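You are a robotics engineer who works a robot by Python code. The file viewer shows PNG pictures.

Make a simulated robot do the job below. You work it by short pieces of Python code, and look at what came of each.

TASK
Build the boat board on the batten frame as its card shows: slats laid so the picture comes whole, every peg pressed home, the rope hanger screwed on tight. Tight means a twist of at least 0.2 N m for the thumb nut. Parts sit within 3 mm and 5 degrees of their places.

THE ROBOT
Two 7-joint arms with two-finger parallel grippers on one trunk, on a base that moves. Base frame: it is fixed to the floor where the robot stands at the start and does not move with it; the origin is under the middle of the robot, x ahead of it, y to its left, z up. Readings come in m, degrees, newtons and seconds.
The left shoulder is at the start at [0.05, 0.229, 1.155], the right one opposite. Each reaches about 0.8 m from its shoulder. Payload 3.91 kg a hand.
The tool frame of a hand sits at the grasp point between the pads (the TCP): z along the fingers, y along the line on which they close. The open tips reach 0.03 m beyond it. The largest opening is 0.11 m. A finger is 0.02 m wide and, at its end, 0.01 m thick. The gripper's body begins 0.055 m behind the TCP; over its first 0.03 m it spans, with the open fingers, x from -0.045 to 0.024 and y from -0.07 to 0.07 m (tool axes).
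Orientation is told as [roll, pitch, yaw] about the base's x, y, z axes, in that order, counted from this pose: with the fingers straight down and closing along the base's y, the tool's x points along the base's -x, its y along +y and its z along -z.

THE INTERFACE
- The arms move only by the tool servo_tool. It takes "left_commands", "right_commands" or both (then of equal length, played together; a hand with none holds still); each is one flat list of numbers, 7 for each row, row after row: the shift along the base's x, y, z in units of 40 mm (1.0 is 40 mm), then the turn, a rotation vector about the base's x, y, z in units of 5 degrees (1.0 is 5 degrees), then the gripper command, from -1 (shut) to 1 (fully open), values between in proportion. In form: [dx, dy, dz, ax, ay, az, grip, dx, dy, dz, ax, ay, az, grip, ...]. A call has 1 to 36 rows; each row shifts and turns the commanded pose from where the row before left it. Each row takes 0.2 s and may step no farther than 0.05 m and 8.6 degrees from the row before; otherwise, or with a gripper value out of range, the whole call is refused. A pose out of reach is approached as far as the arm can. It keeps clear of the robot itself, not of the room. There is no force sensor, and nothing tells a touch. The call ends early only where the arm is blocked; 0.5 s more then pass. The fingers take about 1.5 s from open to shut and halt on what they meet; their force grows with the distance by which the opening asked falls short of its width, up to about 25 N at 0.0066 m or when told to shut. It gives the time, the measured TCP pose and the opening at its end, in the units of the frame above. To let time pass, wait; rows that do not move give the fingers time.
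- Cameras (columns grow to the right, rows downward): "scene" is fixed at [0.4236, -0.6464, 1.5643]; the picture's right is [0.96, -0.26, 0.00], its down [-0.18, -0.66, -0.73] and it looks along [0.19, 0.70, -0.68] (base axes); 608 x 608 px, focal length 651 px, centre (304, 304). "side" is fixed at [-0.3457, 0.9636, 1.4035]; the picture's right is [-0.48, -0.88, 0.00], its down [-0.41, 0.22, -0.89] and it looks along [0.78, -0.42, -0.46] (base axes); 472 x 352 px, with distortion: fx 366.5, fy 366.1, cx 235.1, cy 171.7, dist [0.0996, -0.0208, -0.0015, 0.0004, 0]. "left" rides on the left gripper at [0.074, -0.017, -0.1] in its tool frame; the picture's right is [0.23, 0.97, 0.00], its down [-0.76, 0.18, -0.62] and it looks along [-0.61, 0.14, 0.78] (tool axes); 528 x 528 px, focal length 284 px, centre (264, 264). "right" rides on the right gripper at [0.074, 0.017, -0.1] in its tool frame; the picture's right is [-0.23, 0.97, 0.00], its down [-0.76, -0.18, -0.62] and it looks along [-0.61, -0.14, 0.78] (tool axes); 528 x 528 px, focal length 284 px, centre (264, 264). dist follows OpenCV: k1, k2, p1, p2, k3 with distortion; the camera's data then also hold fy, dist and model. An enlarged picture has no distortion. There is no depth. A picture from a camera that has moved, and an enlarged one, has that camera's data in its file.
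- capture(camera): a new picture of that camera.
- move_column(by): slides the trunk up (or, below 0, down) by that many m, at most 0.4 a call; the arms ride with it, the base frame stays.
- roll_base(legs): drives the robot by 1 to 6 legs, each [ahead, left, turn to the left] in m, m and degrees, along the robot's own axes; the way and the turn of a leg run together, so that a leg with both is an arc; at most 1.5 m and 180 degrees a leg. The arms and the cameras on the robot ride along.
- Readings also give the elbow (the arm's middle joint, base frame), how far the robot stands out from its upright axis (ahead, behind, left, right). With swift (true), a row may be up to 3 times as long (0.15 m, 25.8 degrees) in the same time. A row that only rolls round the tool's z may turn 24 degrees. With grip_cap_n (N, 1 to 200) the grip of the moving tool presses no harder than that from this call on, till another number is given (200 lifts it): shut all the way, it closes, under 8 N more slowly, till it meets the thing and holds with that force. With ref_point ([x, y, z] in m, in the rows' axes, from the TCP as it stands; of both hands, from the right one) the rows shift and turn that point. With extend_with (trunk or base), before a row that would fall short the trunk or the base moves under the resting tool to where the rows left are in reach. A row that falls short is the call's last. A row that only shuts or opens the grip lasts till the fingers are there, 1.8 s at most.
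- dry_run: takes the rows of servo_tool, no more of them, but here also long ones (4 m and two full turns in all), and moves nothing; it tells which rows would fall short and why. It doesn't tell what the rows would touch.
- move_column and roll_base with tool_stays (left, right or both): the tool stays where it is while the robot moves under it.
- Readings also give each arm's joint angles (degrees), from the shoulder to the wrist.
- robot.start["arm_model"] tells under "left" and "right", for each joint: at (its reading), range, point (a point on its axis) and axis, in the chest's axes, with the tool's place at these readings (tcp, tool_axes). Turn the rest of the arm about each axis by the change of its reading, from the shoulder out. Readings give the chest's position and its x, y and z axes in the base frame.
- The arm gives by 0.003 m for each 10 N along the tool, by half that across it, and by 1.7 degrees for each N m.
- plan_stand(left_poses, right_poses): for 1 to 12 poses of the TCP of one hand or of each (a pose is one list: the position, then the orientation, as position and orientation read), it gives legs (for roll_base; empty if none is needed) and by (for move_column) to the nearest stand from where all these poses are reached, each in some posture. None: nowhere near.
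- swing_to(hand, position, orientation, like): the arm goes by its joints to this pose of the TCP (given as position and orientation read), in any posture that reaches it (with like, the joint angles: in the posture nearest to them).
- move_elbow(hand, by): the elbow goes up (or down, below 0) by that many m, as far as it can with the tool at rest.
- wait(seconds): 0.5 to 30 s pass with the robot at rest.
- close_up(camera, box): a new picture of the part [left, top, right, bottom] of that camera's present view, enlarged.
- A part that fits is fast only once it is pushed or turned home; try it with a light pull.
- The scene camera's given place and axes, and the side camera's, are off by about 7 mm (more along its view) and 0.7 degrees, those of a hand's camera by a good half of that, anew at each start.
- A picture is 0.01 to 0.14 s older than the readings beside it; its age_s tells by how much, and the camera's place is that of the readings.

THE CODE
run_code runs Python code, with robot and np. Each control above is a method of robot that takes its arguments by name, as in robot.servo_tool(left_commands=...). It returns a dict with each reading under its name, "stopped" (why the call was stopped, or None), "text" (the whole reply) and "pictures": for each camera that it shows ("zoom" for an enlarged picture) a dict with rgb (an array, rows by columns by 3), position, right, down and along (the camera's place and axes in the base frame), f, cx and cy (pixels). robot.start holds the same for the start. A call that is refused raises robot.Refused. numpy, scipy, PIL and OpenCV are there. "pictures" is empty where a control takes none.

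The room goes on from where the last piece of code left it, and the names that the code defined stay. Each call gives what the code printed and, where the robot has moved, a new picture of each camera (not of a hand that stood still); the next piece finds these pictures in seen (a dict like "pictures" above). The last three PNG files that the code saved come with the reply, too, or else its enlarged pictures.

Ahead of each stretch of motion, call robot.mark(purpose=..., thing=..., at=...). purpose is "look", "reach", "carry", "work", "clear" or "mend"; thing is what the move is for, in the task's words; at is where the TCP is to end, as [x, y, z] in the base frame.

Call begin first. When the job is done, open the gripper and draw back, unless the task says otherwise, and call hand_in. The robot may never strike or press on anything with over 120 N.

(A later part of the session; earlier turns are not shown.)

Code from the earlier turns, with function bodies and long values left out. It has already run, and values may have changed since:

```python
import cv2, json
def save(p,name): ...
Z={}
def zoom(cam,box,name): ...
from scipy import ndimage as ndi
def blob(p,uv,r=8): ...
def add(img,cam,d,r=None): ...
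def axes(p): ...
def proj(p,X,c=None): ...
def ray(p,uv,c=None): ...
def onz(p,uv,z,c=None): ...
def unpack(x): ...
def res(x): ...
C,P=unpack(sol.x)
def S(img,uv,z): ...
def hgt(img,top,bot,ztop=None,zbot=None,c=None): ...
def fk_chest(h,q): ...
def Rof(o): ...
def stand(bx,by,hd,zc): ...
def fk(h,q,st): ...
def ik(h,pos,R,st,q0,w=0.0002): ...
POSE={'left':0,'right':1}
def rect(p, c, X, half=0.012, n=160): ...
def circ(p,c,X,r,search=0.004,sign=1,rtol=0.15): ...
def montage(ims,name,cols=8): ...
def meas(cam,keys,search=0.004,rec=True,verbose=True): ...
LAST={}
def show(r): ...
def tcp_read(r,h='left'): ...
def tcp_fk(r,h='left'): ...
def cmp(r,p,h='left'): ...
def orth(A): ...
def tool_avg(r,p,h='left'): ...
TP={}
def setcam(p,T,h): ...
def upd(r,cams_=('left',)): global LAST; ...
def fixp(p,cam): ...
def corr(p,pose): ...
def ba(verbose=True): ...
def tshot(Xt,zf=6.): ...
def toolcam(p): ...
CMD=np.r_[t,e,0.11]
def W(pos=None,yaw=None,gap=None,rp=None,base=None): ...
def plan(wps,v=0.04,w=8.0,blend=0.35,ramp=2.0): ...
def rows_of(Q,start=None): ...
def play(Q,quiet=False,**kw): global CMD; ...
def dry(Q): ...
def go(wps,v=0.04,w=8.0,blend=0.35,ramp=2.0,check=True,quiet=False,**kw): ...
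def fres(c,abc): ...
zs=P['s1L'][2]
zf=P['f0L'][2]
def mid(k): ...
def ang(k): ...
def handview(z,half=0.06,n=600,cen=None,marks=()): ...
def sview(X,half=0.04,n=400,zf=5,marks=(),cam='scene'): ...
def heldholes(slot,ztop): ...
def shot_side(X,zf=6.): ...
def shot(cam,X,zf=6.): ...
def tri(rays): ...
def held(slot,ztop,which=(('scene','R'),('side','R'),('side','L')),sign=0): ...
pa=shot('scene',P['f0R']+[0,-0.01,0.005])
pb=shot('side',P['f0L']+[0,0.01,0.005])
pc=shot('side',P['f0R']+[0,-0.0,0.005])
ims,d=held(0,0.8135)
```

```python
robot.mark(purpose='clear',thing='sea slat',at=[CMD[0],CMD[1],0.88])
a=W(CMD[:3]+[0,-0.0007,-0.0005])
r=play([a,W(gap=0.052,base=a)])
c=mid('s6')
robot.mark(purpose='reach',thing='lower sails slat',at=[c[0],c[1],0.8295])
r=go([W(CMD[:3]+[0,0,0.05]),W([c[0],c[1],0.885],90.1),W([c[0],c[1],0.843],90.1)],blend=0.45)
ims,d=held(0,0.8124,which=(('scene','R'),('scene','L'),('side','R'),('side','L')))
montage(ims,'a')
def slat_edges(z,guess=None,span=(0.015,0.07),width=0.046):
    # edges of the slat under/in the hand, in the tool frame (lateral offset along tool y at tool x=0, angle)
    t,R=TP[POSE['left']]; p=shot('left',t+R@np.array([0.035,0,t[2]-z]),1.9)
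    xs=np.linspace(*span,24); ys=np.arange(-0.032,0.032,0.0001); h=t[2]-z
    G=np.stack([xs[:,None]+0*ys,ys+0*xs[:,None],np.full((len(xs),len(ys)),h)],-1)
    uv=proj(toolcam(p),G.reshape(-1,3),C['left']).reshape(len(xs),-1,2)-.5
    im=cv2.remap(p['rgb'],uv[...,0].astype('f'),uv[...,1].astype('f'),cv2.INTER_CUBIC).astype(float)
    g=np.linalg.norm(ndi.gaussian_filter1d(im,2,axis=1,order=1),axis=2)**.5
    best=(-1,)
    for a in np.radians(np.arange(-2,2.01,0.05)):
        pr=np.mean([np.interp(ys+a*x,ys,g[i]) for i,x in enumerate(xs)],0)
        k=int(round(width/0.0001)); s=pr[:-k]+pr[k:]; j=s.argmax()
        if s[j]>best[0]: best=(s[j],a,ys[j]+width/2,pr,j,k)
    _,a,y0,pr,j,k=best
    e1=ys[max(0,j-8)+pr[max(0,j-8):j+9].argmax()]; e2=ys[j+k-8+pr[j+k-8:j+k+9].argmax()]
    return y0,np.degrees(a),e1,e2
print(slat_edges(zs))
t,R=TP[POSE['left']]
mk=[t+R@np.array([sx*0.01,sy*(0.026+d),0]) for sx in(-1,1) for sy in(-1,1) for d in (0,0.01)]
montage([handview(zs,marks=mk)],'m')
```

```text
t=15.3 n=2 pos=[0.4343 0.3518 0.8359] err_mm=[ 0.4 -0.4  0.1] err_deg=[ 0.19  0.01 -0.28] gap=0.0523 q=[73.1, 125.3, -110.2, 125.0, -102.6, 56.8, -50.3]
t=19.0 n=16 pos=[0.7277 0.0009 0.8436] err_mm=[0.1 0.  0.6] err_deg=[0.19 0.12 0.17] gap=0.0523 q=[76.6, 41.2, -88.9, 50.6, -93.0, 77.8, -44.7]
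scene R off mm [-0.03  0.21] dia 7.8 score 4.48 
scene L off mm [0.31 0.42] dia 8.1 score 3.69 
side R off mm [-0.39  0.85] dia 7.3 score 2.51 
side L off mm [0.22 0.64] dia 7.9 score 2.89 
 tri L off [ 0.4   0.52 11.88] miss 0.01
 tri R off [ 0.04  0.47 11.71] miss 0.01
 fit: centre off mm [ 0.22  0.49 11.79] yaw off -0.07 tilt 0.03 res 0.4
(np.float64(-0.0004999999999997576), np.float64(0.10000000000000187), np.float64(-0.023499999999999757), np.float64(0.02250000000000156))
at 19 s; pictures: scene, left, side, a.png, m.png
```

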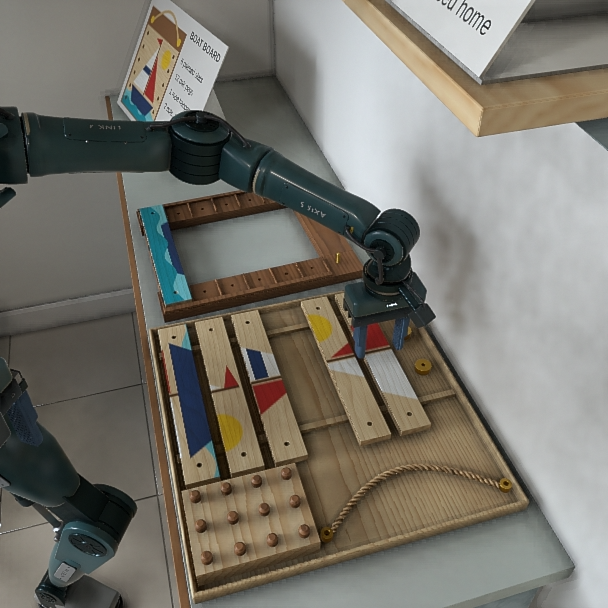

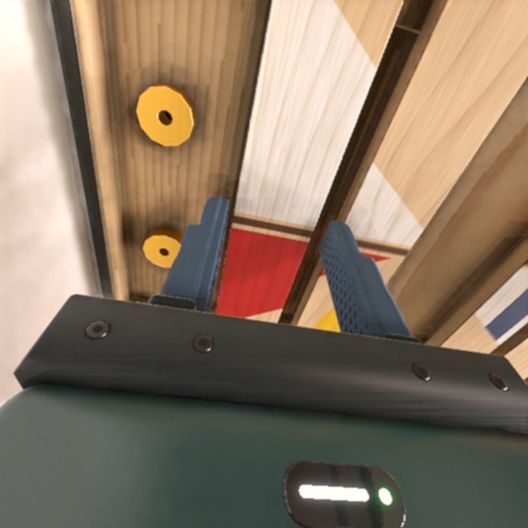

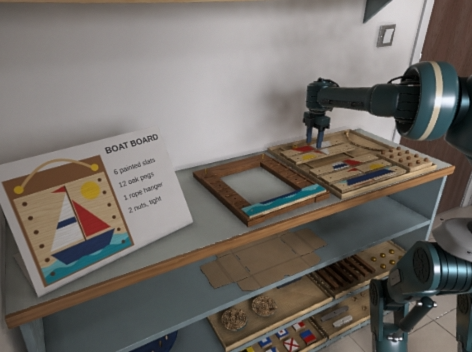

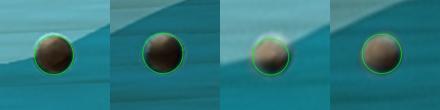

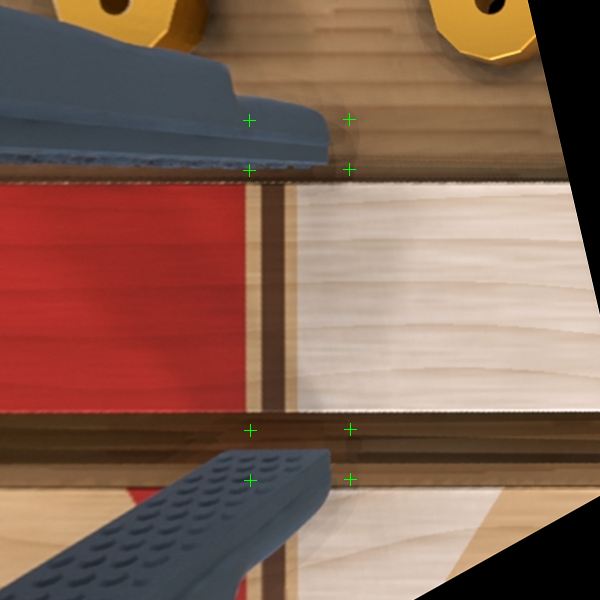

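```python
r=play(list(plan([W(CMD[:3]+[0.0004,0,-0.0137],CMD[5]-0.1)],v=0.01,ramp=1)))
r=play([W(gap=0.0)])
print(slat_edges(zs)); montage([handview(zs,n=400)],'a')
assert 0.043<r['left_finger_gap']<0.047
f=mid('f2')
robot.mark(purpose='carry',thing='lower sails slat',at=[f[0],f[1],0.835])
r=go([W(CMD[:3]+[-0.004,0,0.06]),W(np.r_[f[:2],0.89],272.66),W(np.r_[f[:2],0.845],272.66)],blend=0.4,w=8.4)
ims,d=held(2,0.8215); montage(ims,'m')
```

```text
t=19.9 n=3 pos=[0.7275 0.0006 0.8295] err_mm=[-0.5 -0.3  0.2] err_deg=[ 0.25  0.1  -0.25] gap=0.0523 q=[75.2, 40.1, -89.0, 48.6, -93.0, 76.4, -46.0]
t=20.9 n=1 pos=[0.7275 0.0006 0.8294] err_mm=[-0.5 -0.3  0.1] err_deg=[ 0.26  0.11 -0.28] gap=0.0453 q=[75.2, 40.1, -89.0, 48.6, -93.0, 76.4, -46.1]
(np.float64(-9.999999999974613e-05), np.float64(-0.34999999999999853), np.float64(-0.023099999999999746), np.float64(0.022900000000001572))
t=26.7 n=26 pos=[0.5357 0.3546 0.8445] err_mm=[ 1.7 -0.8 -0.5] err_deg=[-0.23  0.13  0.01] gap=0.0453 q=[72.7, 111.4, -101.5, 106.5, -91.5, 61.8, 122.9]
scene R off mm [ 0.37 -2.59] dia 7.8 score 5.41 
side R off mm [ 0.28 -2.01] dia 7.2 score 3.44 
side L off mm [ 0.19 -2.31] dia 7.4 score 3.45 
 tri R off [ 0.56 -2.31 20.86] miss 0.08
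 fit: centre off mm [ 0.26 -2.25 21.07] yaw off 0.14 tilt 0.09 res 0.4
at 27 s; pictures: scene, left, side, a.png, m.png
```

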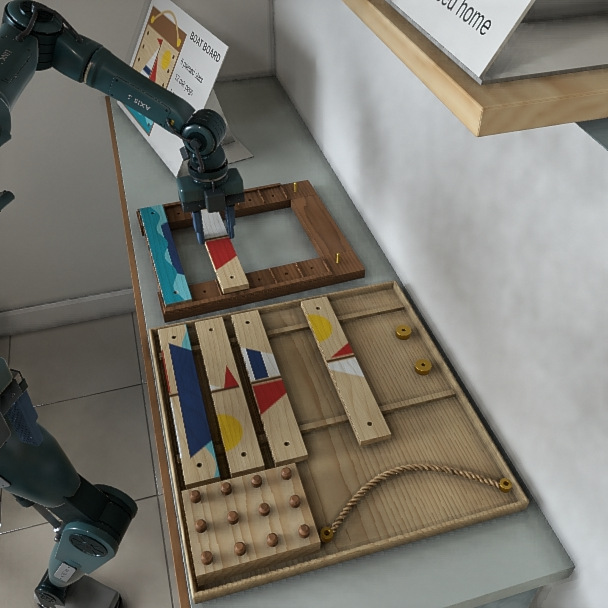

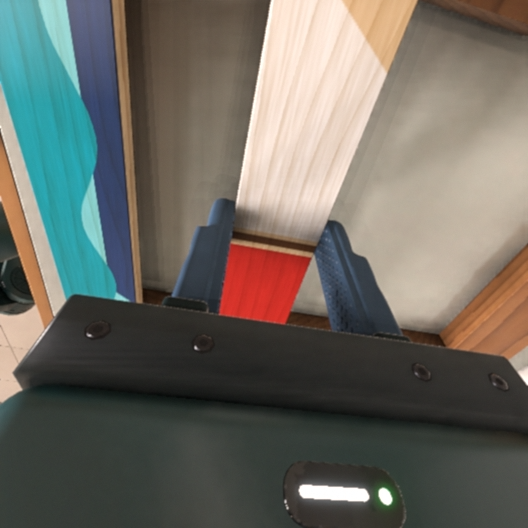

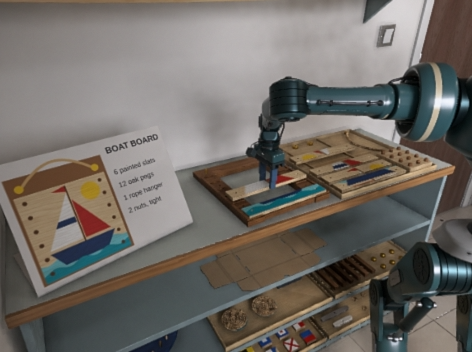

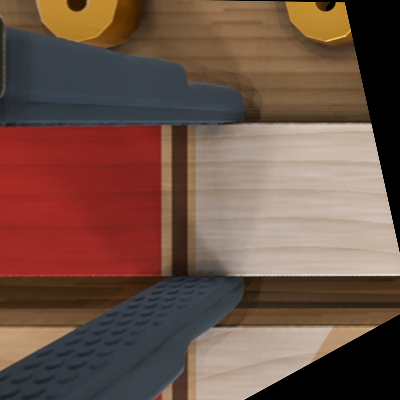

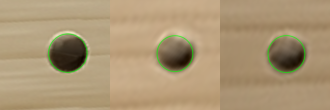

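```python
r=go([W(CMD[:3]+[-0.00025,0.00225,-0.003],CMD[5]-0.1)],v=0.003,ramp=0,blend=0)
ims,d=held(2,0.8185); montage(ims,'m')
```

```text
t=27.3 n=2 pos=[0.5342 0.3558 0.841 ] err_mm=[ 0.4 -1.8 -1. ] err_deg=[-0.28  0.19  0.02] gap=0.0453 q=[72.4, 111.4, -102.0, 106.4, -91.5, 61.0, 122.7]
scene R off mm [-0.36 -1.27] dia 7.7 score 5.27 
side R off mm [-0.62 -0.34] dia 7.3 score 3.37 
side L off mm [-1.76 -0.67] dia 7.3 score 3.29 
 tri R off [-0.15 -0.81 17.72] miss 0.09
 fit: centre off mm [-0.91 -0.77 17.88] yaw off 0.35 tilt 0.07 res 0.4
at 27 s; pictures: scene, left, side, m.png
```

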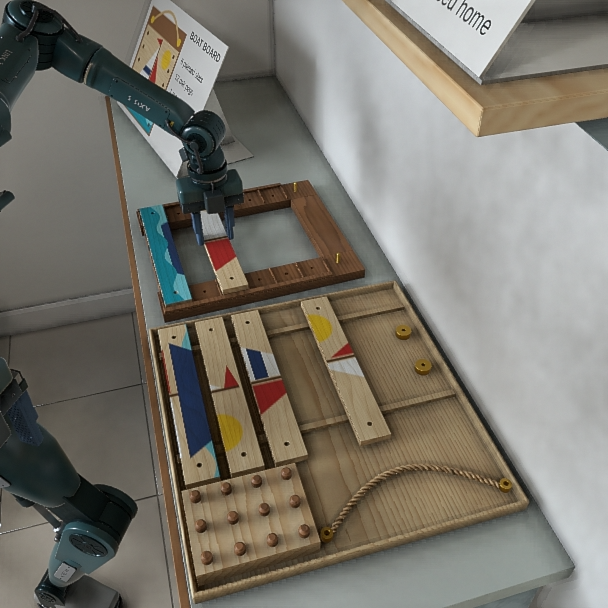

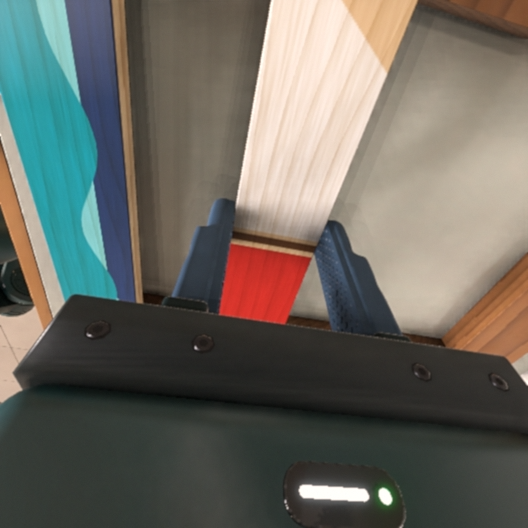

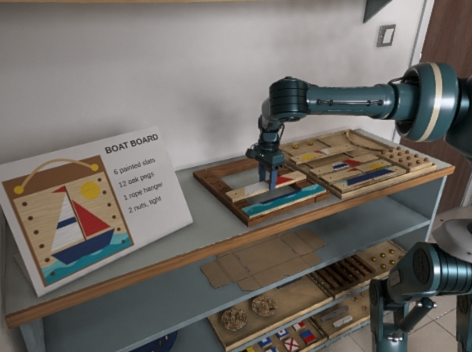

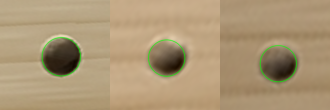

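```python
r=go([W(CMD[:3]+[0.0009,0.0009,-0.0005],CMD[5]-0.35)],v=0.003,ramp=0,blend=0)
ims,d=held(2,0.818); montage(ims,'m')
```

```text
t=27.7 n=1 pos=[0.5348 0.3567 0.8406] err_mm=[ 0.2 -1.8 -0.9] err_deg=[-0.27  0.17 -0.12] gap=0.0453 q=[72.4, 111.2, -102.0, 106.0, -91.3, 61.0, 121.9]
scene R off mm [-0.57 -0.28] dia 7.7 score 5.38 
side R off mm [-0.92  0.09] dia 7.2 score 3.34 
side L off mm [-0.1   0.01] dia 7.5 score 3.5 
 tri R off [-0.5  -0.19 17.4 ] miss 0.06
 fit: centre off mm [-0.28 -0.1  17.5 ] yaw off -0.1 tilt 0.04 res 0.3
at 28 s; pictures: scene, side, m.png
```

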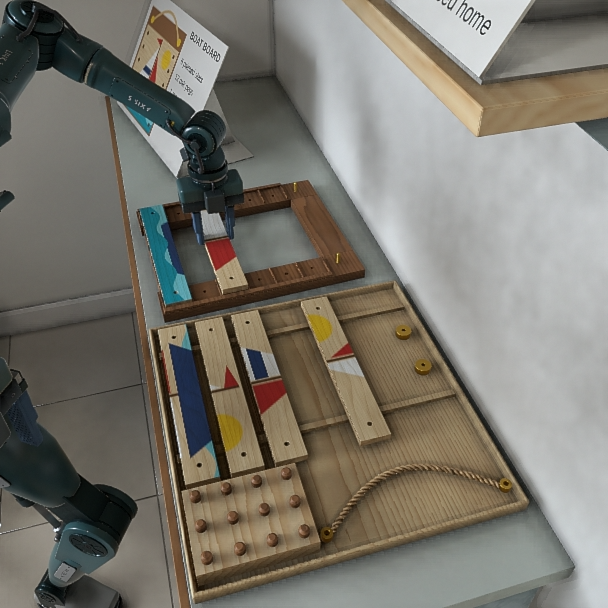

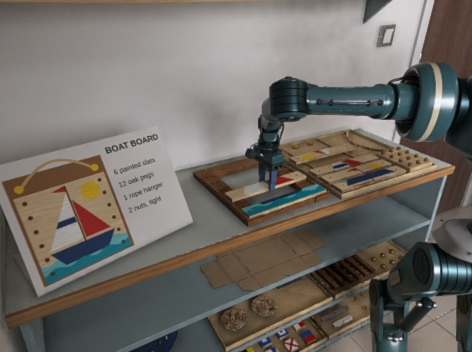

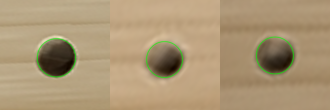

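```python
r=go([W(CMD[:3]+[0.0002,0.0001,-0.0056])],v=0.003,ramp=0,blend=0)
ims,d=held(2,0.8125); montage(ims,'m')
```

```text
t=28.4 n=2 pos=[0.5357 0.3567 0.8357] err_mm=[ 0.8 -1.9 -0.2] err_deg=[-0.36  0.16  0.07] gap=0.0453 q=[72.1, 110.7, -102.8, 105.6, -91.4, 59.8, 122.2]
scene R off mm [-0.22 -0.25] dia 7.7 score 5.3 
side R off mm [ 0.13 -0.28] dia 7.3 score 3.28 
side L off mm [ 1.65 -0.8 ] dia 7.4 score 3.47 
 tri R off [-0.05 -0.24 12.12] miss 0.11
 fit: centre off mm [ 0.15 -0.17 12.56] yaw off -0.09 tilt 0.19 res 0.8
at 28 s; pictures: scene, left, side, m.png
```

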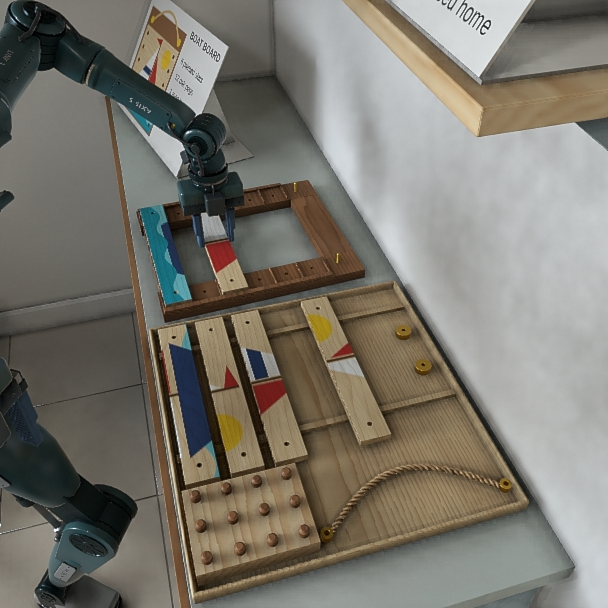

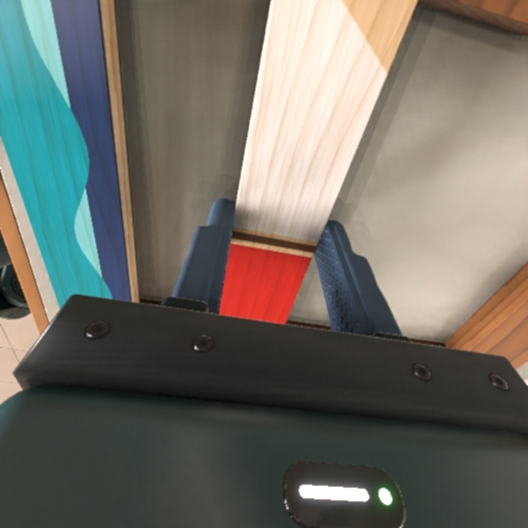

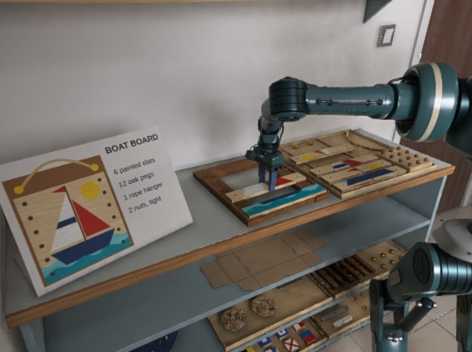

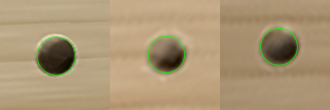

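```python
def mast_x(z):
    # tool-x of the painted mast on the slat under the hand
    t,R=TP[POSE['left']]; h=t[2]-z; p=shot('left',t+R@np.array([0,0,h]),4)
    xs=np.arange(-0.016,0.016,0.0001); ys=np.linspace(-0.016,0.016,17)
    G=np.stack([xs[None,:]+0*ys[:,None],ys[:,None]+0*xs[None,:],np.full((len(ys),len(xs)),h)],-1)
    uv=proj(toolcam(p),G.reshape(-1,3),C['left']).reshape(len(ys),-1,2)-.5
    im=cv2.remap(p['rgb'],uv[...,0].astype('f'),uv[...,1].astype('f'),cv2.INTER_CUBIC).astype(float)
    return xs,im
def release_and_reach(thing,nxt,k,yaw,gap=0.052,z=0.843,off=(0,0)):
    robot.mark(purpose='clear',thing=thing,at=[CMD[0],CMD[1],0.88])
    play([W(gap=gap)],quiet=True)
    c=mid(k)[:2]+off
    robot.mark(purpose='reach',thing=nxt,at=[c[0],c[1],0.83])
    r=go([W(CMD[:3]+[0,0,0.05]),W([c[0],c[1],0.885],yaw),W([c[0],c[1],z],yaw)],blend=0.45,w=8.4)
    print('edges',np.round(np.array(slat_edges(zs))*[1000,1,1000,1000],2))
    t,R=TP[POSE['left']]
    mk=[t+R@np.array([sx*0.01,sy*(gap/2+d),0]) for sx in(-1,1) for sy in(-1,1) for d in (0,0.01)]
    montage([handview(zs,marks=mk)],'m')
ALL4=(('scene','R'),('scene','L'),('side','R'),('side','L'))
release_and_reach('lower sails slat','lower sun slat','s5',270.1,off=(0,0.0005))
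ims,d=held(2,0.8124,which=ALL4)
```

```text
t=32.2 n=14 pos=[ 0.667  -0.0007  0.8419] err_mm=[ 0.5 -2.  -1.1] err_deg=[-0.13  0.19 -0.33] gap=0.0521 q=[76.7, 50.1, -91.5, 73.2, -94.7, 76.3, 149.0]
edges [ -0.2   -0.35 -23.2   22.7 ]
scene R off mm [-0.16 -0.24] dia 7.7 score 5.4 
scene L off mm [ 0.2  -0.26] dia 7.7 score 4.8 
side R off mm [-0.44  0.26] dia 7.3 score 3.35 
side L off mm [-0.05  0.11] dia 7.5 score 3.36 
 tri L off [ 0.31 -0.08 11.79] miss 0.02
 tri R off [-0.05 -0.05 11.76] miss 0.01
 fit: centre off mm [ 0.13 -0.07 11.78] yaw off -0.07 tilt 0.0 res 0.6
at 32 s; pictures: scene, left, side, m.png
```

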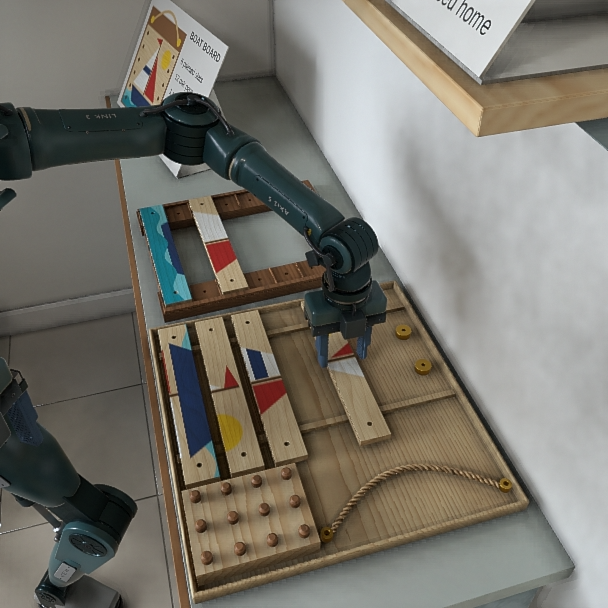

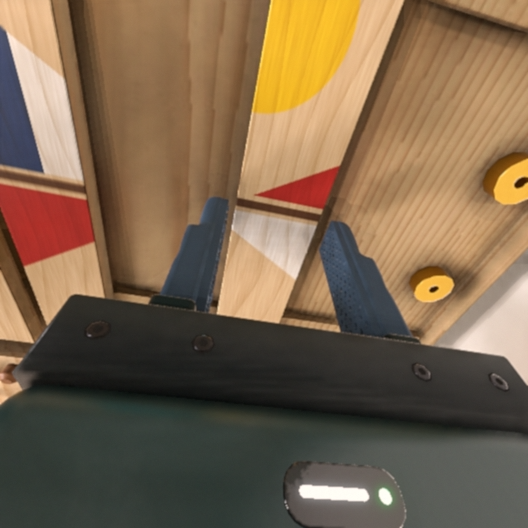

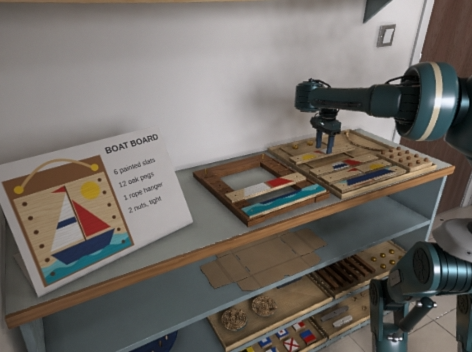

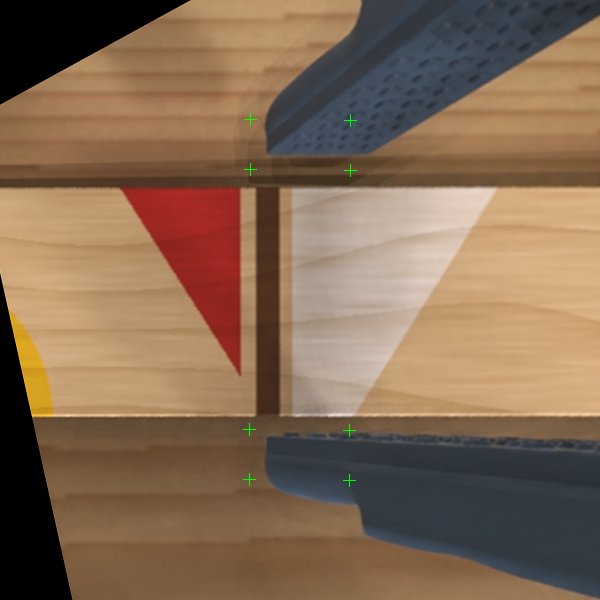

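```python
r=play(list(plan([W(CMD[:3]+[-0.0002,0.001,-0.013],CMD[5]+0.2)],v=0.01,ramp=1)))
r=play([W(gap=0.0)])
print(slat_edges(zs)); montage([handview(zs,n=400)],'a')
assert 0.043<r['left_finger_gap']<0.047
f=mid('f4')[:2]+[0,0.002]
robot.mark(purpose='carry',thing='lower sun slat',at=[f[0],f[1],0.835])
r=go([W(CMD[:3]+[-0.004,0,0.06]),W(np.r_[f[0]-0.004,f[1],0.89],92.66),W(np.r_[f,0.8445],92.66)],blend=0.4,w=8.4)
ims,d=held(4,0.8205); montage(ims,'m')
```

```text
t=33.0 n=3 pos=[0.6664 0.0004 0.8294] err_mm=[ 0.  -1.9 -0.6] err_deg=[-0.13  0.08  0.02] gap=0.0521 q=[75.5, 49.8, -91.7, 72.6, -95.1, 75.0, 149.4]
t=33.9 n=1 pos=[0.6662 0.0002 0.8294] err_mm=[-0.2 -2.1 -0.6] err_deg=[-0.15  0.01  0.02] gap=0.0448 q=[75.5, 49.8, -91.7, 72.7, -95.2, 74.9, 149.5]
(np.float64(-9.999999999974613e-05), np.float64(1.7763568394002505e-15), np.float64(-0.022999999999999743), np.float64(0.022700000000001566))
t=39.4 n=25 pos=[0.6341 0.3593 0.8438] err_mm=[ 0.2 -2.7 -0.7] err_deg=[ 0.29 -0.04 -0.03] gap=0.0448 q=[71.6, 96.0, -96.3, 82.8, -85.0, 65.9, -66.3]
scene R off mm [-0.53 -2.48] dia 7.7 score 5.11 
side R off mm [-1.45 -1.17] dia 7.3 score 3.11 
side L off mm [ 0.9  -1.88] dia 7.5 score 3.54 
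 tri R off [-0.32 -1.94 19.51] miss 0.07
 fit: centre off mm [ 0.12 -1.84 19.91] yaw off -0.21 tilt 0.18 res 0.8
at 39 s; pictures: scene, left, side, a.png, m.png
```

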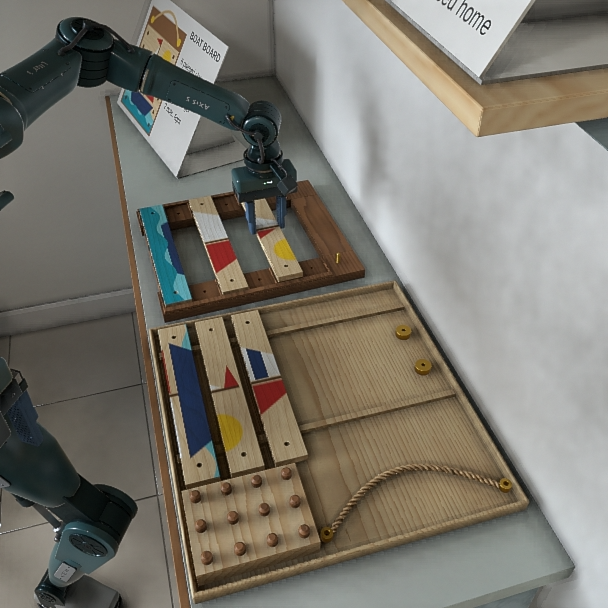

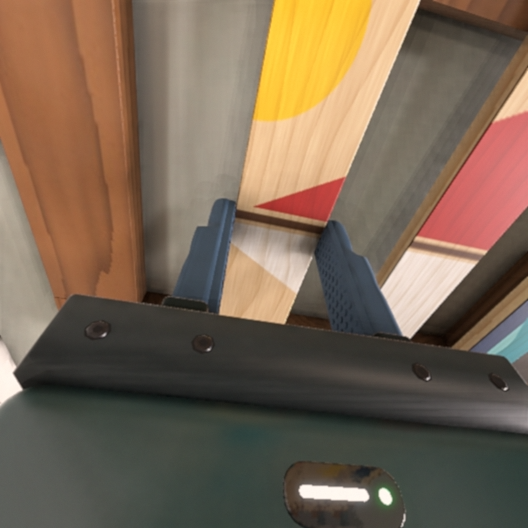

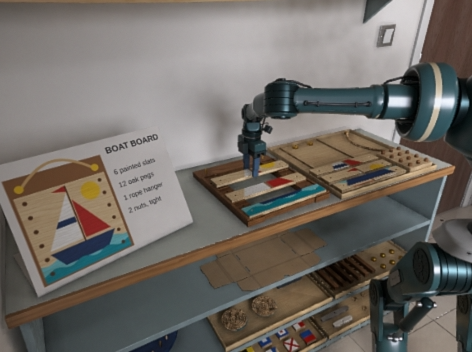

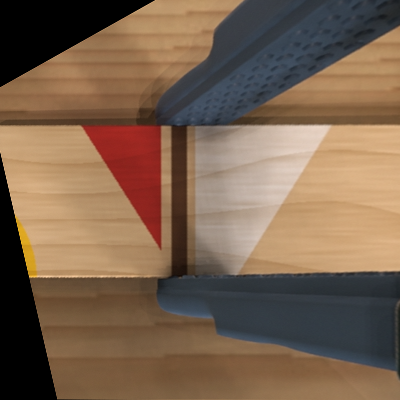

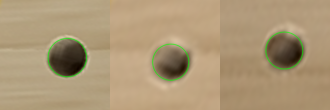

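```python
def align(slot,d,zmin=0.0178,tol=0.00055,maxit=3):
    for it in range(maxit):
        ex=abs(d[0])+abs(np.radians(d[3]))*0.14
        if ex<tol+0.0002 and abs(d[1])<tol: return d
        dz=min(0,zmin-d[2])*(0.7 if it==0 else 1)
        go([W(CMD[:3]+[-d[0],-d[1]*1.1,dz],CMD[5]-d[3])],v=0.004,ramp=0,blend=0,check=False)
        ims,d=held(slot,zf+d[2]+dz); montage(ims,'m')
    return None if (abs(d[0])+abs(np.radians(d[3]))*0.14>tol+0.0004 or abs(d[1])>tol+0.0002) else d
d=align(4,d)
if d is not None:
    go([W(CMD[:3]+[-d[0]*.5,-d[1]*.5,0.0118-d[2]])],v=0.003,ramp=0,blend=0)
    ims,d=held(4,0.8125); montage(ims,'m')
print(LAST['chest position'],LAST['robot x, y, heading'])
```

```text
t=39.9 n=1 pos=[0.6355 0.3619 0.8418] err_mm=[ 1.7 -2.1 -1.2] err_deg=[ 0.28 -0.12 -0.21] gap=0.0448 q=[71.4, 95.9, -96.5, 82.1, -84.7, 65.5, -66.9]
scene R off mm [0.28 0.18] dia 7.7 score 5.15 
side R off mm [-0.61  1.44] dia 7.4 score 3.28 
side L off mm [1.64 0.7 ] dia 7.4 score 3.43 
 tri R off [ 0.48  0.7  17.81] miss 0.07
 fit: centre off mm [ 0.84  0.79 18.23] yaw off -0.17 tilt 0.19 res 0.8
t=40.4 n=1 pos=[0.634  0.3605 0.8422] err_mm=[ 1.1 -2.6 -0.4] err_deg=[ 0.36 -0.19 -0.38] gap=0.0448 q=[71.3, 96.0, -96.5, 82.7, -84.9, 65.4, -66.3]
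scene R off mm [-1.01 -1.55] dia 7.7 score 5.27 
side R off mm [-1.64 -0.21] dia 7.5 score 3.29 
side L off mm [ 0.31 -0.91] dia 7.4 score 3.44 
 tri R off [-0.72 -0.92 17.18] miss 0.03
 fit: centre off mm [-0.41 -0.82 17.59] yaw off -0.15 tilt 0.18 res 0.8
t=40.9 n=1 pos=[0.6344 0.3623 0.8416] err_mm=[ 1.  -1.7 -1. ] err_deg=[ 0.29 -0.15 -0.01] gap=0.0448 q=[71.3, 96.0, -96.6, 82.3, -84.6, 65.3, -66.3]
scene R off mm [0.37 0.63] dia 7.7 score 5.11 
side R off mm [-0.04  1.5 ] dia 7.4 score 3.34 
side L off mm [-0.18  0.88] dia 7.5 score 3.51 
 tri R off [ 0.59  1.02 17.15] miss 0.02
 fit: centre off mm [-0.06  1.08 17.51] yaw off 0.3 tilt 0.16 res 0.7
[0.0285, 0.0186, 1.1525] [0.0283, 0.0209, -35.4]
at 41 s; pictures: scene, side, m.png
```

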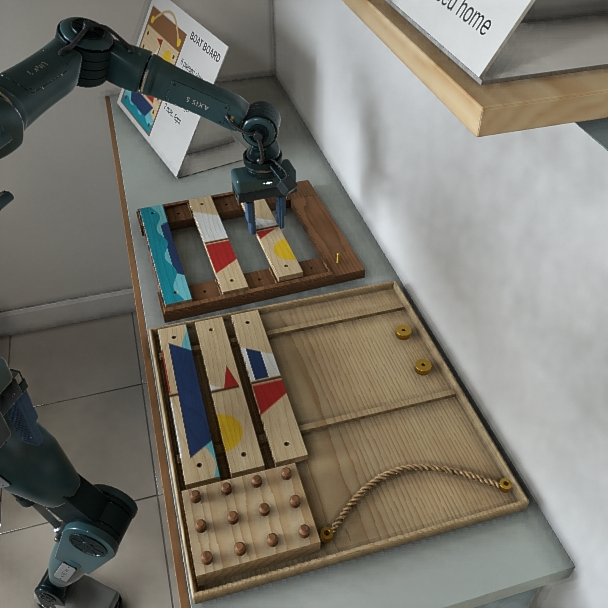

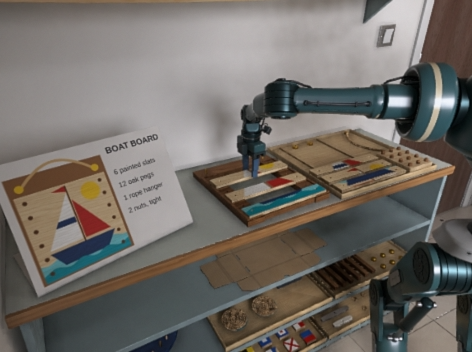

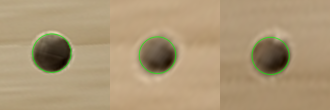

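```python
a=W(CMD[:3]+[0,-0.0006,-0.0003],CMD[5]-0.15)
play([a]+[W(a[:3]+[0,0,-z],base=a) for z in(0.002,0.004,0.0052)])
ims,d=held(4,0.8127); montage(ims,'m')
```

```text
t=42.0 n=4 pos=[0.634  0.3604 0.8364] err_mm=[ 0.7 -3.1 -0.7] err_deg=[ 0.2  -0.11 -0.04] gap=0.0448 q=[70.8, 95.5, -97.0, 82.0, -84.4, 64.4, -66.4]
scene R off mm [ 0.17 -0.02] dia 7.7 score 5.32 
side R off mm [ 0.42 -0.5 ] dia 7.2 score 3.29 
side L off mm [ 0.13 -0.47] dia 7.5 score 3.59 
 tri R off [ 0.2  -0.32 12.47] miss 0.02
 fit: centre off mm [-0.17 -0.24 12.59] yaw off 0.16 tilt 0.05 res 0.2
at 42 s; pictures: scene, left, side, m.png
```

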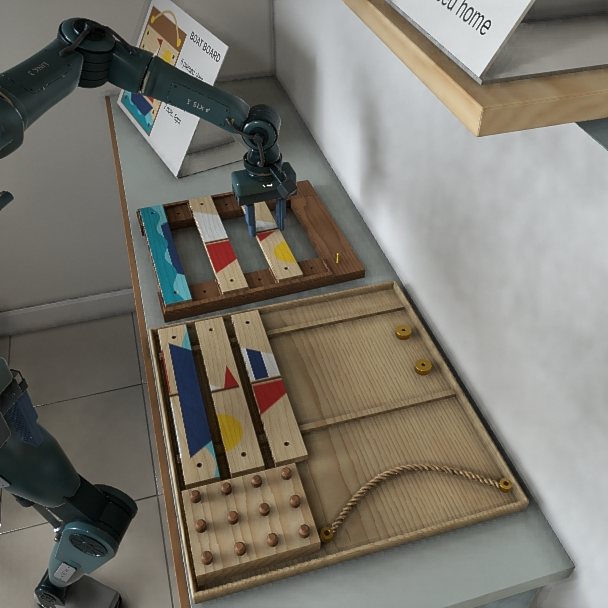

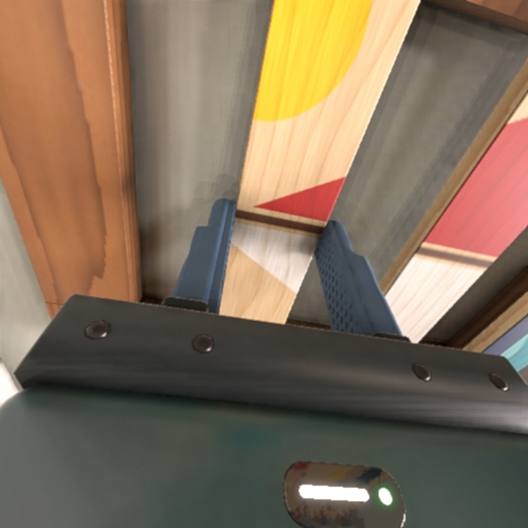

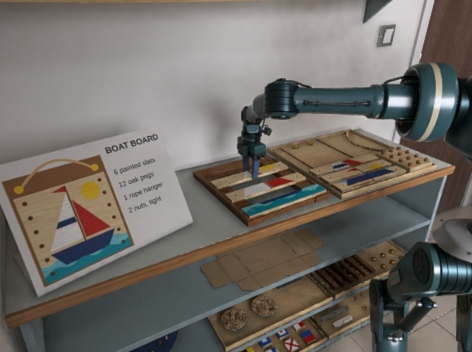

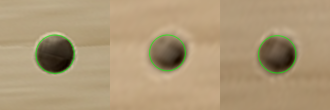

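```python
X,m=tri([ray(Z['L0tray'],(466,70),C['left']),ray(Z['R0slats'],(466,79),C['right']),ray(Z['frame'],(63,486),C['scene'])]); print('rim corner',X,m)
CMD[:3]+=[0.0006,-0.0024,-0.0005]
release_and_reach('lower sun slat','hull slat','s1',90.07,gap=0.051)
ims,d=held(4,0.8124,which=ALL4)
p=shot('side',np.array([0.39,0.0,0.805])); save(p,'a.png')
```

```text
rim corner [0.3865 0.162  0.7969] 0.002319268533195451
t=46.0 n=15 pos=[0.4231 0.0017 0.8435] err_mm=[0.6 1.3 0.5] err_deg=[-0.01  0.12 -0.11] gap=0.051 q=[73.4, 59.0, -97.1, 127.1, -109.9, 78.4, 16.0]
edges [  0.3  -0.2 -22.9  23.5]
scene R off mm [ 0.06 -0.21] dia 7.7 score 5.12 
scene L off mm [-0.38 -0.34] dia 7.5 score 4.72 
side R off mm [-0.45  0.12] dia 7.1 score 3.05 
side L off mm [-0.73  0.11] dia 7.4 score 3.46 
 tri L off [-0.24 -0.12 11.74] miss 0.03
 tri R off [ 0.11 -0.19 11.8 ] miss 0.12
 fit: centre off mm [-0.07 -0.16 11.77] yaw off 0.08 tilt -0.02 res 0.8
at 46 s; pictures: scene, left, side, m.png, a.png
```

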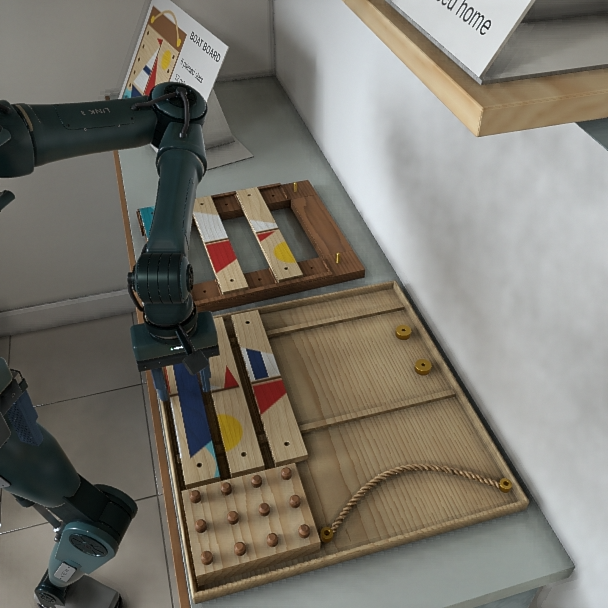

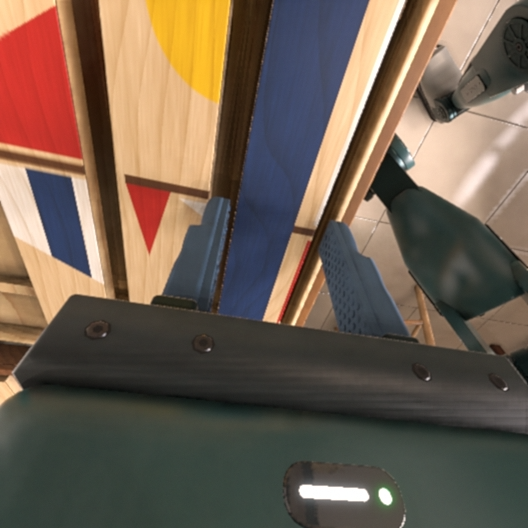

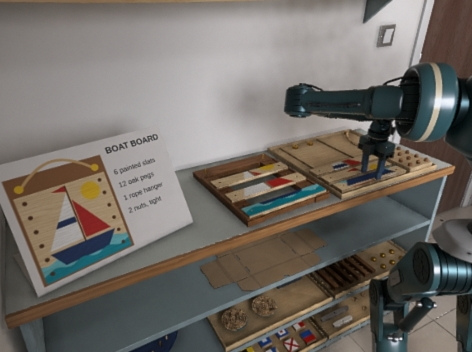

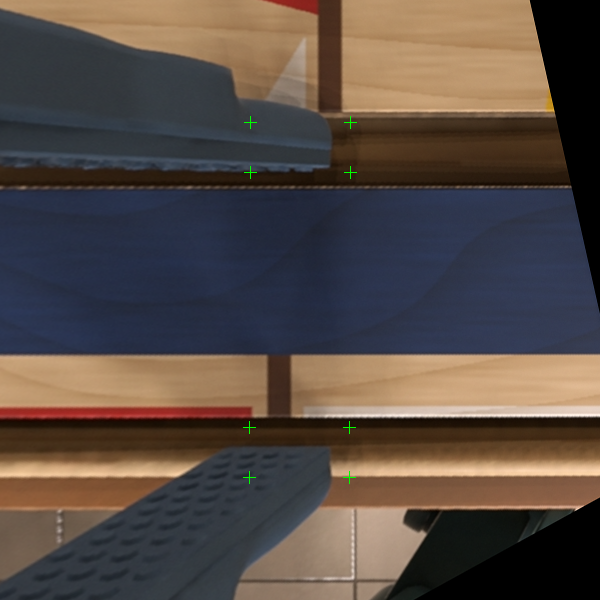

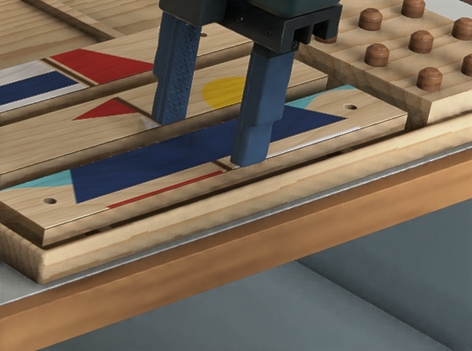

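```python
r=play(list(plan([W(CMD[:3]+[-0.0003,-0.001,-0.0113],CMD[5]+0.1)],v=0.01,ramp=1)))
r=play([W(gap=0.0)])
print(slat_edges(zs)); montage([handview(zs,n=400)],'a')
assert 0.042<r['left_finger_gap']<0.047
zg=TP[POSE['left']][0][2]; print('depth',zs-(zg-0.03))
f=mid('f1')[:2]+[0,0.0005]
robot.mark(purpose='carry',thing='hull slat',at=[f[0],f[1],0.843])
r=go([W(CMD[:3]+[0.004,0,0.06]),W(np.r_[f[0],f[1],0.895],272.66),W(np.r_[f,0.848],272.66)],blend=0.4,w=8.4)
ims,d=held(1,0.8215); montage(ims,'m'); print(slat_edges(TP[POSE['left']][0][2]-(zg-zs)))
```

```text
t=46.8 n=3 pos=[0.4221 0.001  0.8311] err_mm=[-0.   1.5 -0.6] err_deg=[-0.04  0.09 -0.16] gap=0.051 q=[71.9, 58.4, -97.8, 126.1, -111.7, 77.2, 16.2]
t=47.8 n=1 pos=[0.422  0.001  0.8312] err_mm=[-0.2  1.6 -0.5] err_deg=[-0.06  0.09 -0.15] gap=0.0453 q=[71.9, 58.4, -97.8, 126.2, -111.7, 77.2, 16.3]
(np.float64(-0.000199999999999749), np.float64(-0.1999999999999984), np.float64(-0.02329999999999975), np.float64(0.022900000000001572))
depth 0.004882657291103598
t=53.5 n=26 pos=[0.4845 0.3534 0.8478] err_mm=[ 0.4 -0.1 -0.2] err_deg=[ 0.19 -0.01 -0.43] gap=0.0453 q=[76.0, 119.3, -106.0, 116.9, -97.2, 61.9, 126.1]
scene R off mm [-0.25  0.5 ] dia 7.8 score 5.59 
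side R off mm [ 0.56 -1.5 ] dia 7.2 score 3.43 
side L off mm [ 2.35 -1.49] dia 7.4 score 3.53 
 tri R off [-0.33 -0.6  21.87] miss 0.11
 fit: centre off mm [ 0.05 -0.49 22.17] yaw off -0.18 tilt 0.13 res 0.6
(np.float64(-0.0004999999999997576), np.float64(1.7763568394002505e-15), np.float64(-0.023499999999999757), np.float64(0.02250000000000156))
at 53 s; pictures: scene, left, side, a.png, m.png
```

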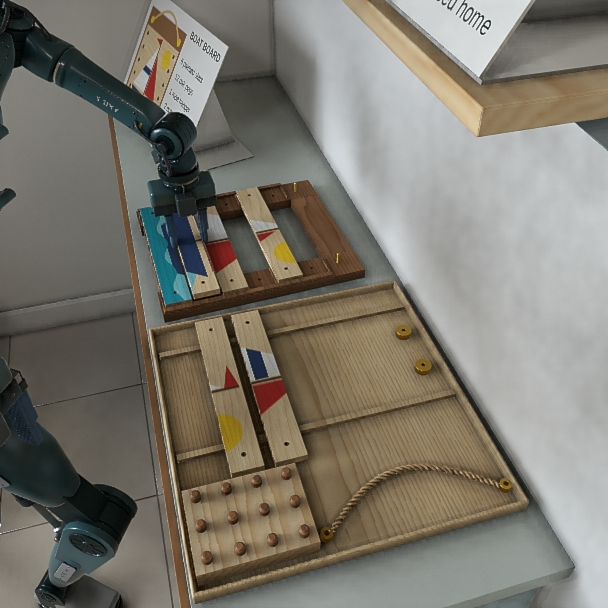

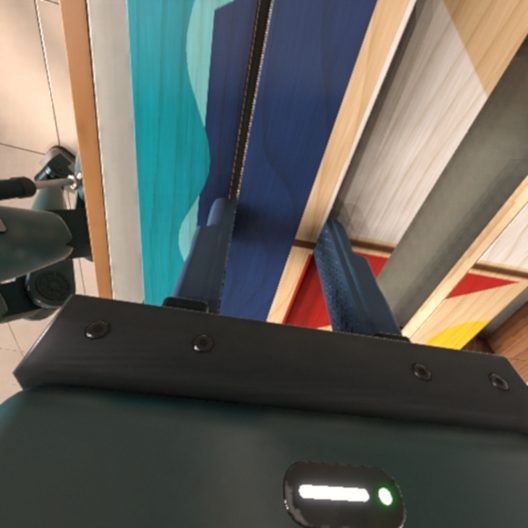

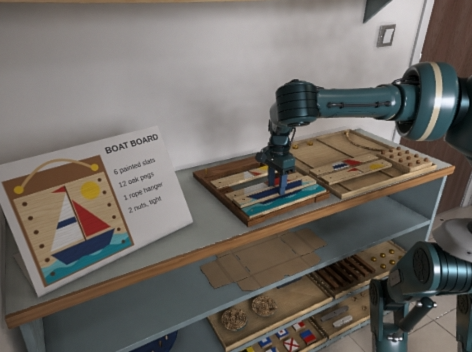

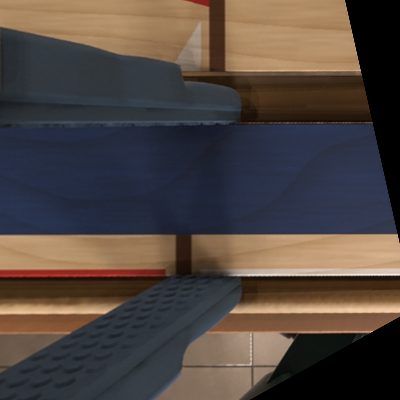

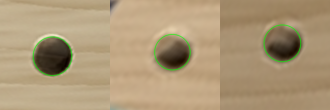

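```python
a=W(CMD[:3]+[0,0.0004,-0.0015],CMD[5]+0.1)
play([a]+[W(a[:3]+[0,0,-z],base=a) for z in(0.002,0.0038)])
ims,d=held(1,0.8172); montage(ims,'m')
```

```text
t=54.4 n=3 pos=[0.4843 0.3545 0.8426] err_mm=[ 0.2  0.5 -0.1] err_deg=[-0.05  0.11 -0.03] gap=0.0453 q=[75.9, 119.1, -107.0, 116.3, -97.1, 60.8, 126.1]
scene R off mm [-0.2   1.91] dia 7.8 score 5.44 
side R off mm [0.63 0.16] dia 7.3 score 3.71 
side L off mm [-0.85  1.2 ] dia 7.4 score 3.69 
 tri R off [-0.23  0.97 17.49] miss 0.05
 fit: centre off mm [-0.53  1.08 17.15] yaw off 0.14 tilt -0.15 res 0.7
at 54 s; pictures: scene, left, side, m.png
```

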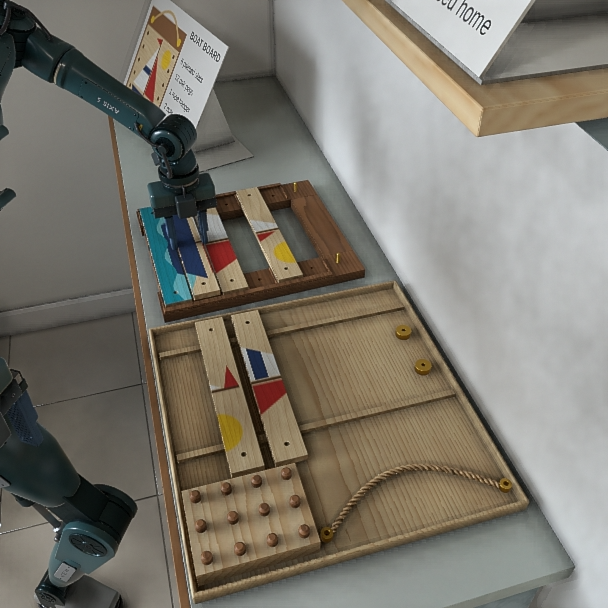

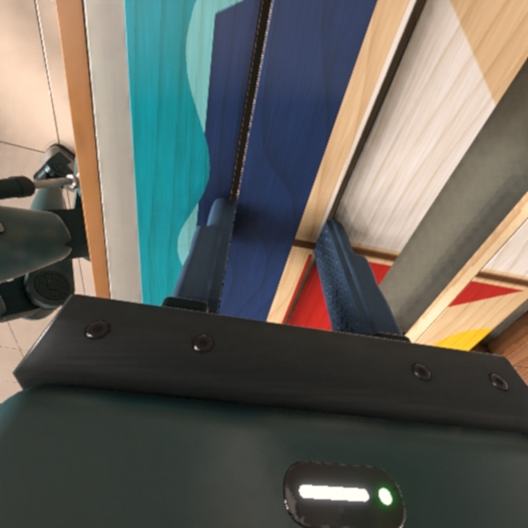

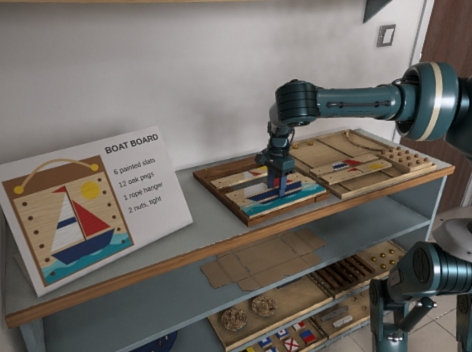

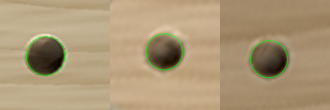

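```python
play([W(CMD[:3]+[0.0003,-0.0006,0])])
ims,d=held(1,0.8174); montage(ims,'m')
```

```text
t=55.0 n=1 pos=[0.4844 0.3541 0.8428] err_mm=[-0.   0.8  0.1] err_deg=[-0.13  0.09 -0.02] gap=0.0453 q=[75.9, 119.1, -106.9, 116.3, -97.0, 60.8, 126.1]
scene R off mm [-0.38  0.91] dia 7.8 score 5.49 
side R off mm [ 0.4  -0.32] dia 7.4 score 3.68 
side L off mm [-0.75  0.28] dia 7.4 score 3.59 
 tri R off [-0.32  0.28 17.5 ] miss 0.03
 fit: centre off mm [-0.7   0.38 17.38] yaw off 0.18 tilt -0.05 res 0.2
at 55 s; pictures: scene, side, m.png
```

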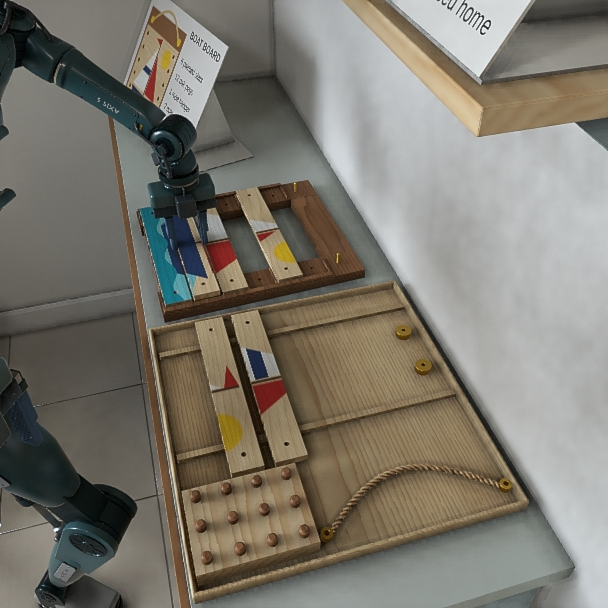

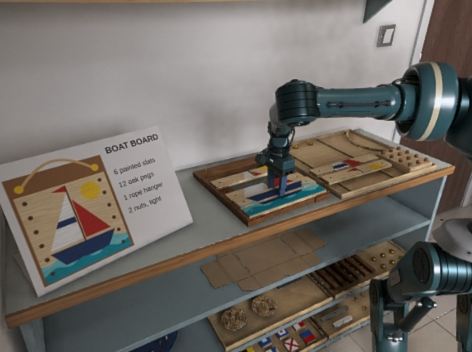

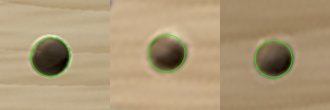

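```python
play([W(CMD[:3]+[0.0006,-0.0001,-0.0003],CMD[5]-0.08)])
ims,d=held(1,0.8172); montage(ims,'m')
if abs(d[0])+abs(np.radians(d[3]))*0.14<0.001 and abs(d[1])<0.0007:
    robot.mark(purpose='clear',thing='hull slat',at=list(CMD[:3]))
    play([W(gap=0.052)])
    ims,d=held(1,0.8124); montage(ims,'m')
```

```text
t=55.2 n=1 pos=[0.4843 0.3542 0.8428] err_mm=[-0.6  0.9  0.4] err_deg=[-0.13  0.13  0.05] gap=0.0453 q=[75.9, 119.1, -106.9, 116.3, -97.0, 60.8, 126.1]
scene R off mm [-0.33  0.95] dia 7.8 score 5.44 
side R off mm [-0.02  0.4 ] dia 7.4 score 3.62 
side L off mm [-1.15  0.91] dia 7.4 score 3.63 
 tri R off [-0.27  0.63 17.01] miss 0.0
 fit: centre off mm [-0.64  0.73 16.87] yaw off 0.16 tilt -0.06 res 0.3
at 55 s; pictures: scene, side, m.png
```

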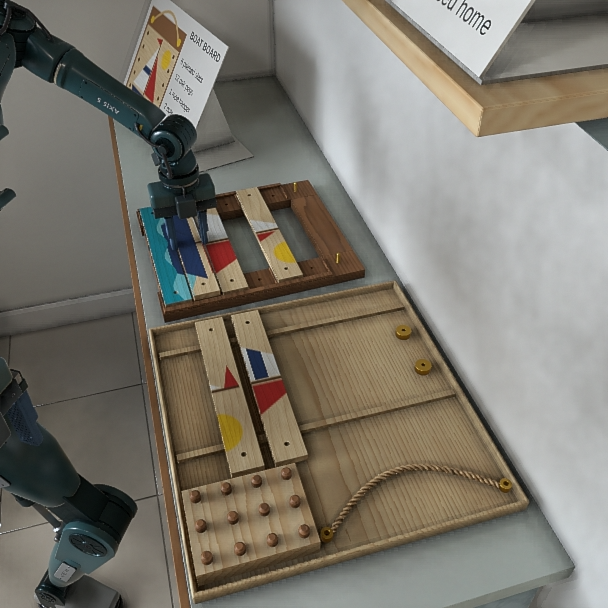

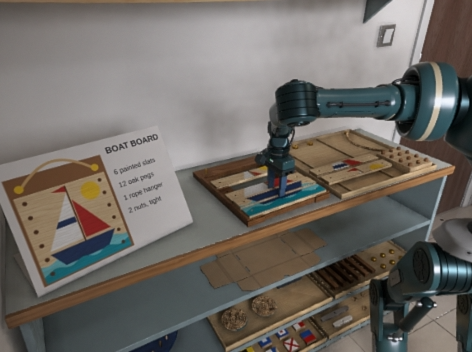

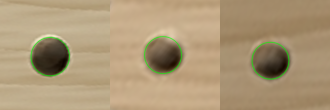

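```python
play([W(CMD[:3]+[0.0005,-0.0005,0],CMD[5]-0.08)])
ims,d=held(1,0.8172); montage(ims,'m')
if abs(d[0])+abs(np.radians(d[3]))*0.14<0.0011 and abs(d[1])<0.0008:
    robot.mark(purpose='clear',thing='hull slat',at=list(CMD[:3]))
    play([W(gap=0.052)])
    ims,d=held(1,0.8124); montage(ims,'m')
```

```text
t=56.0 n=1 pos=[0.4842 0.3532 0.8423] err_mm=[-1.3  0.4 -0.1] err_deg=[-0.16  0.09 -0.04] gap=0.0453 q=[75.8, 118.9, -106.9, 116.4, -97.1, 60.7, 126.2]
scene R off mm [ 0.15 -0.25] dia 7.8 score 5.59 
side R off mm [ 0.34 -0.64] dia 7.5 score 3.62 
side L off mm [-0.78  0.02] dia 7.4 score 3.63 
 tri R off [ 0.21 -0.5  16.94] miss 0.01
 fit: centre off mm [-0.03 -0.39 16.7 ] yaw off 0.1 tilt -0.11 res 0.5
t=56.7 n=1 pos=[0.484  0.3536 0.8423] err_mm=[-1.4  0.8 -0.1] err_deg=[-0.15  0.09  0.  ] gap=0.0519 q=[75.8, 119.0, -106.9, 116.4, -97.1, 60.7, 126.2]
scene R off mm [-0.1  -0.56] dia 7.8 score 5.54 
side R off mm [-0.44  0.04] dia 7.5 score 3.63 
side L off mm [-0.3  -0.13] dia 7.5 score 3.64 
 tri R off [-0.   -0.33 11.72] miss 0.01
 fit: centre off mm [-0.15 -0.24 11.87] yaw off 0.06 tilt 0.06 res 0.3
at 57 s; pictures: scene, left, side, m.png
```

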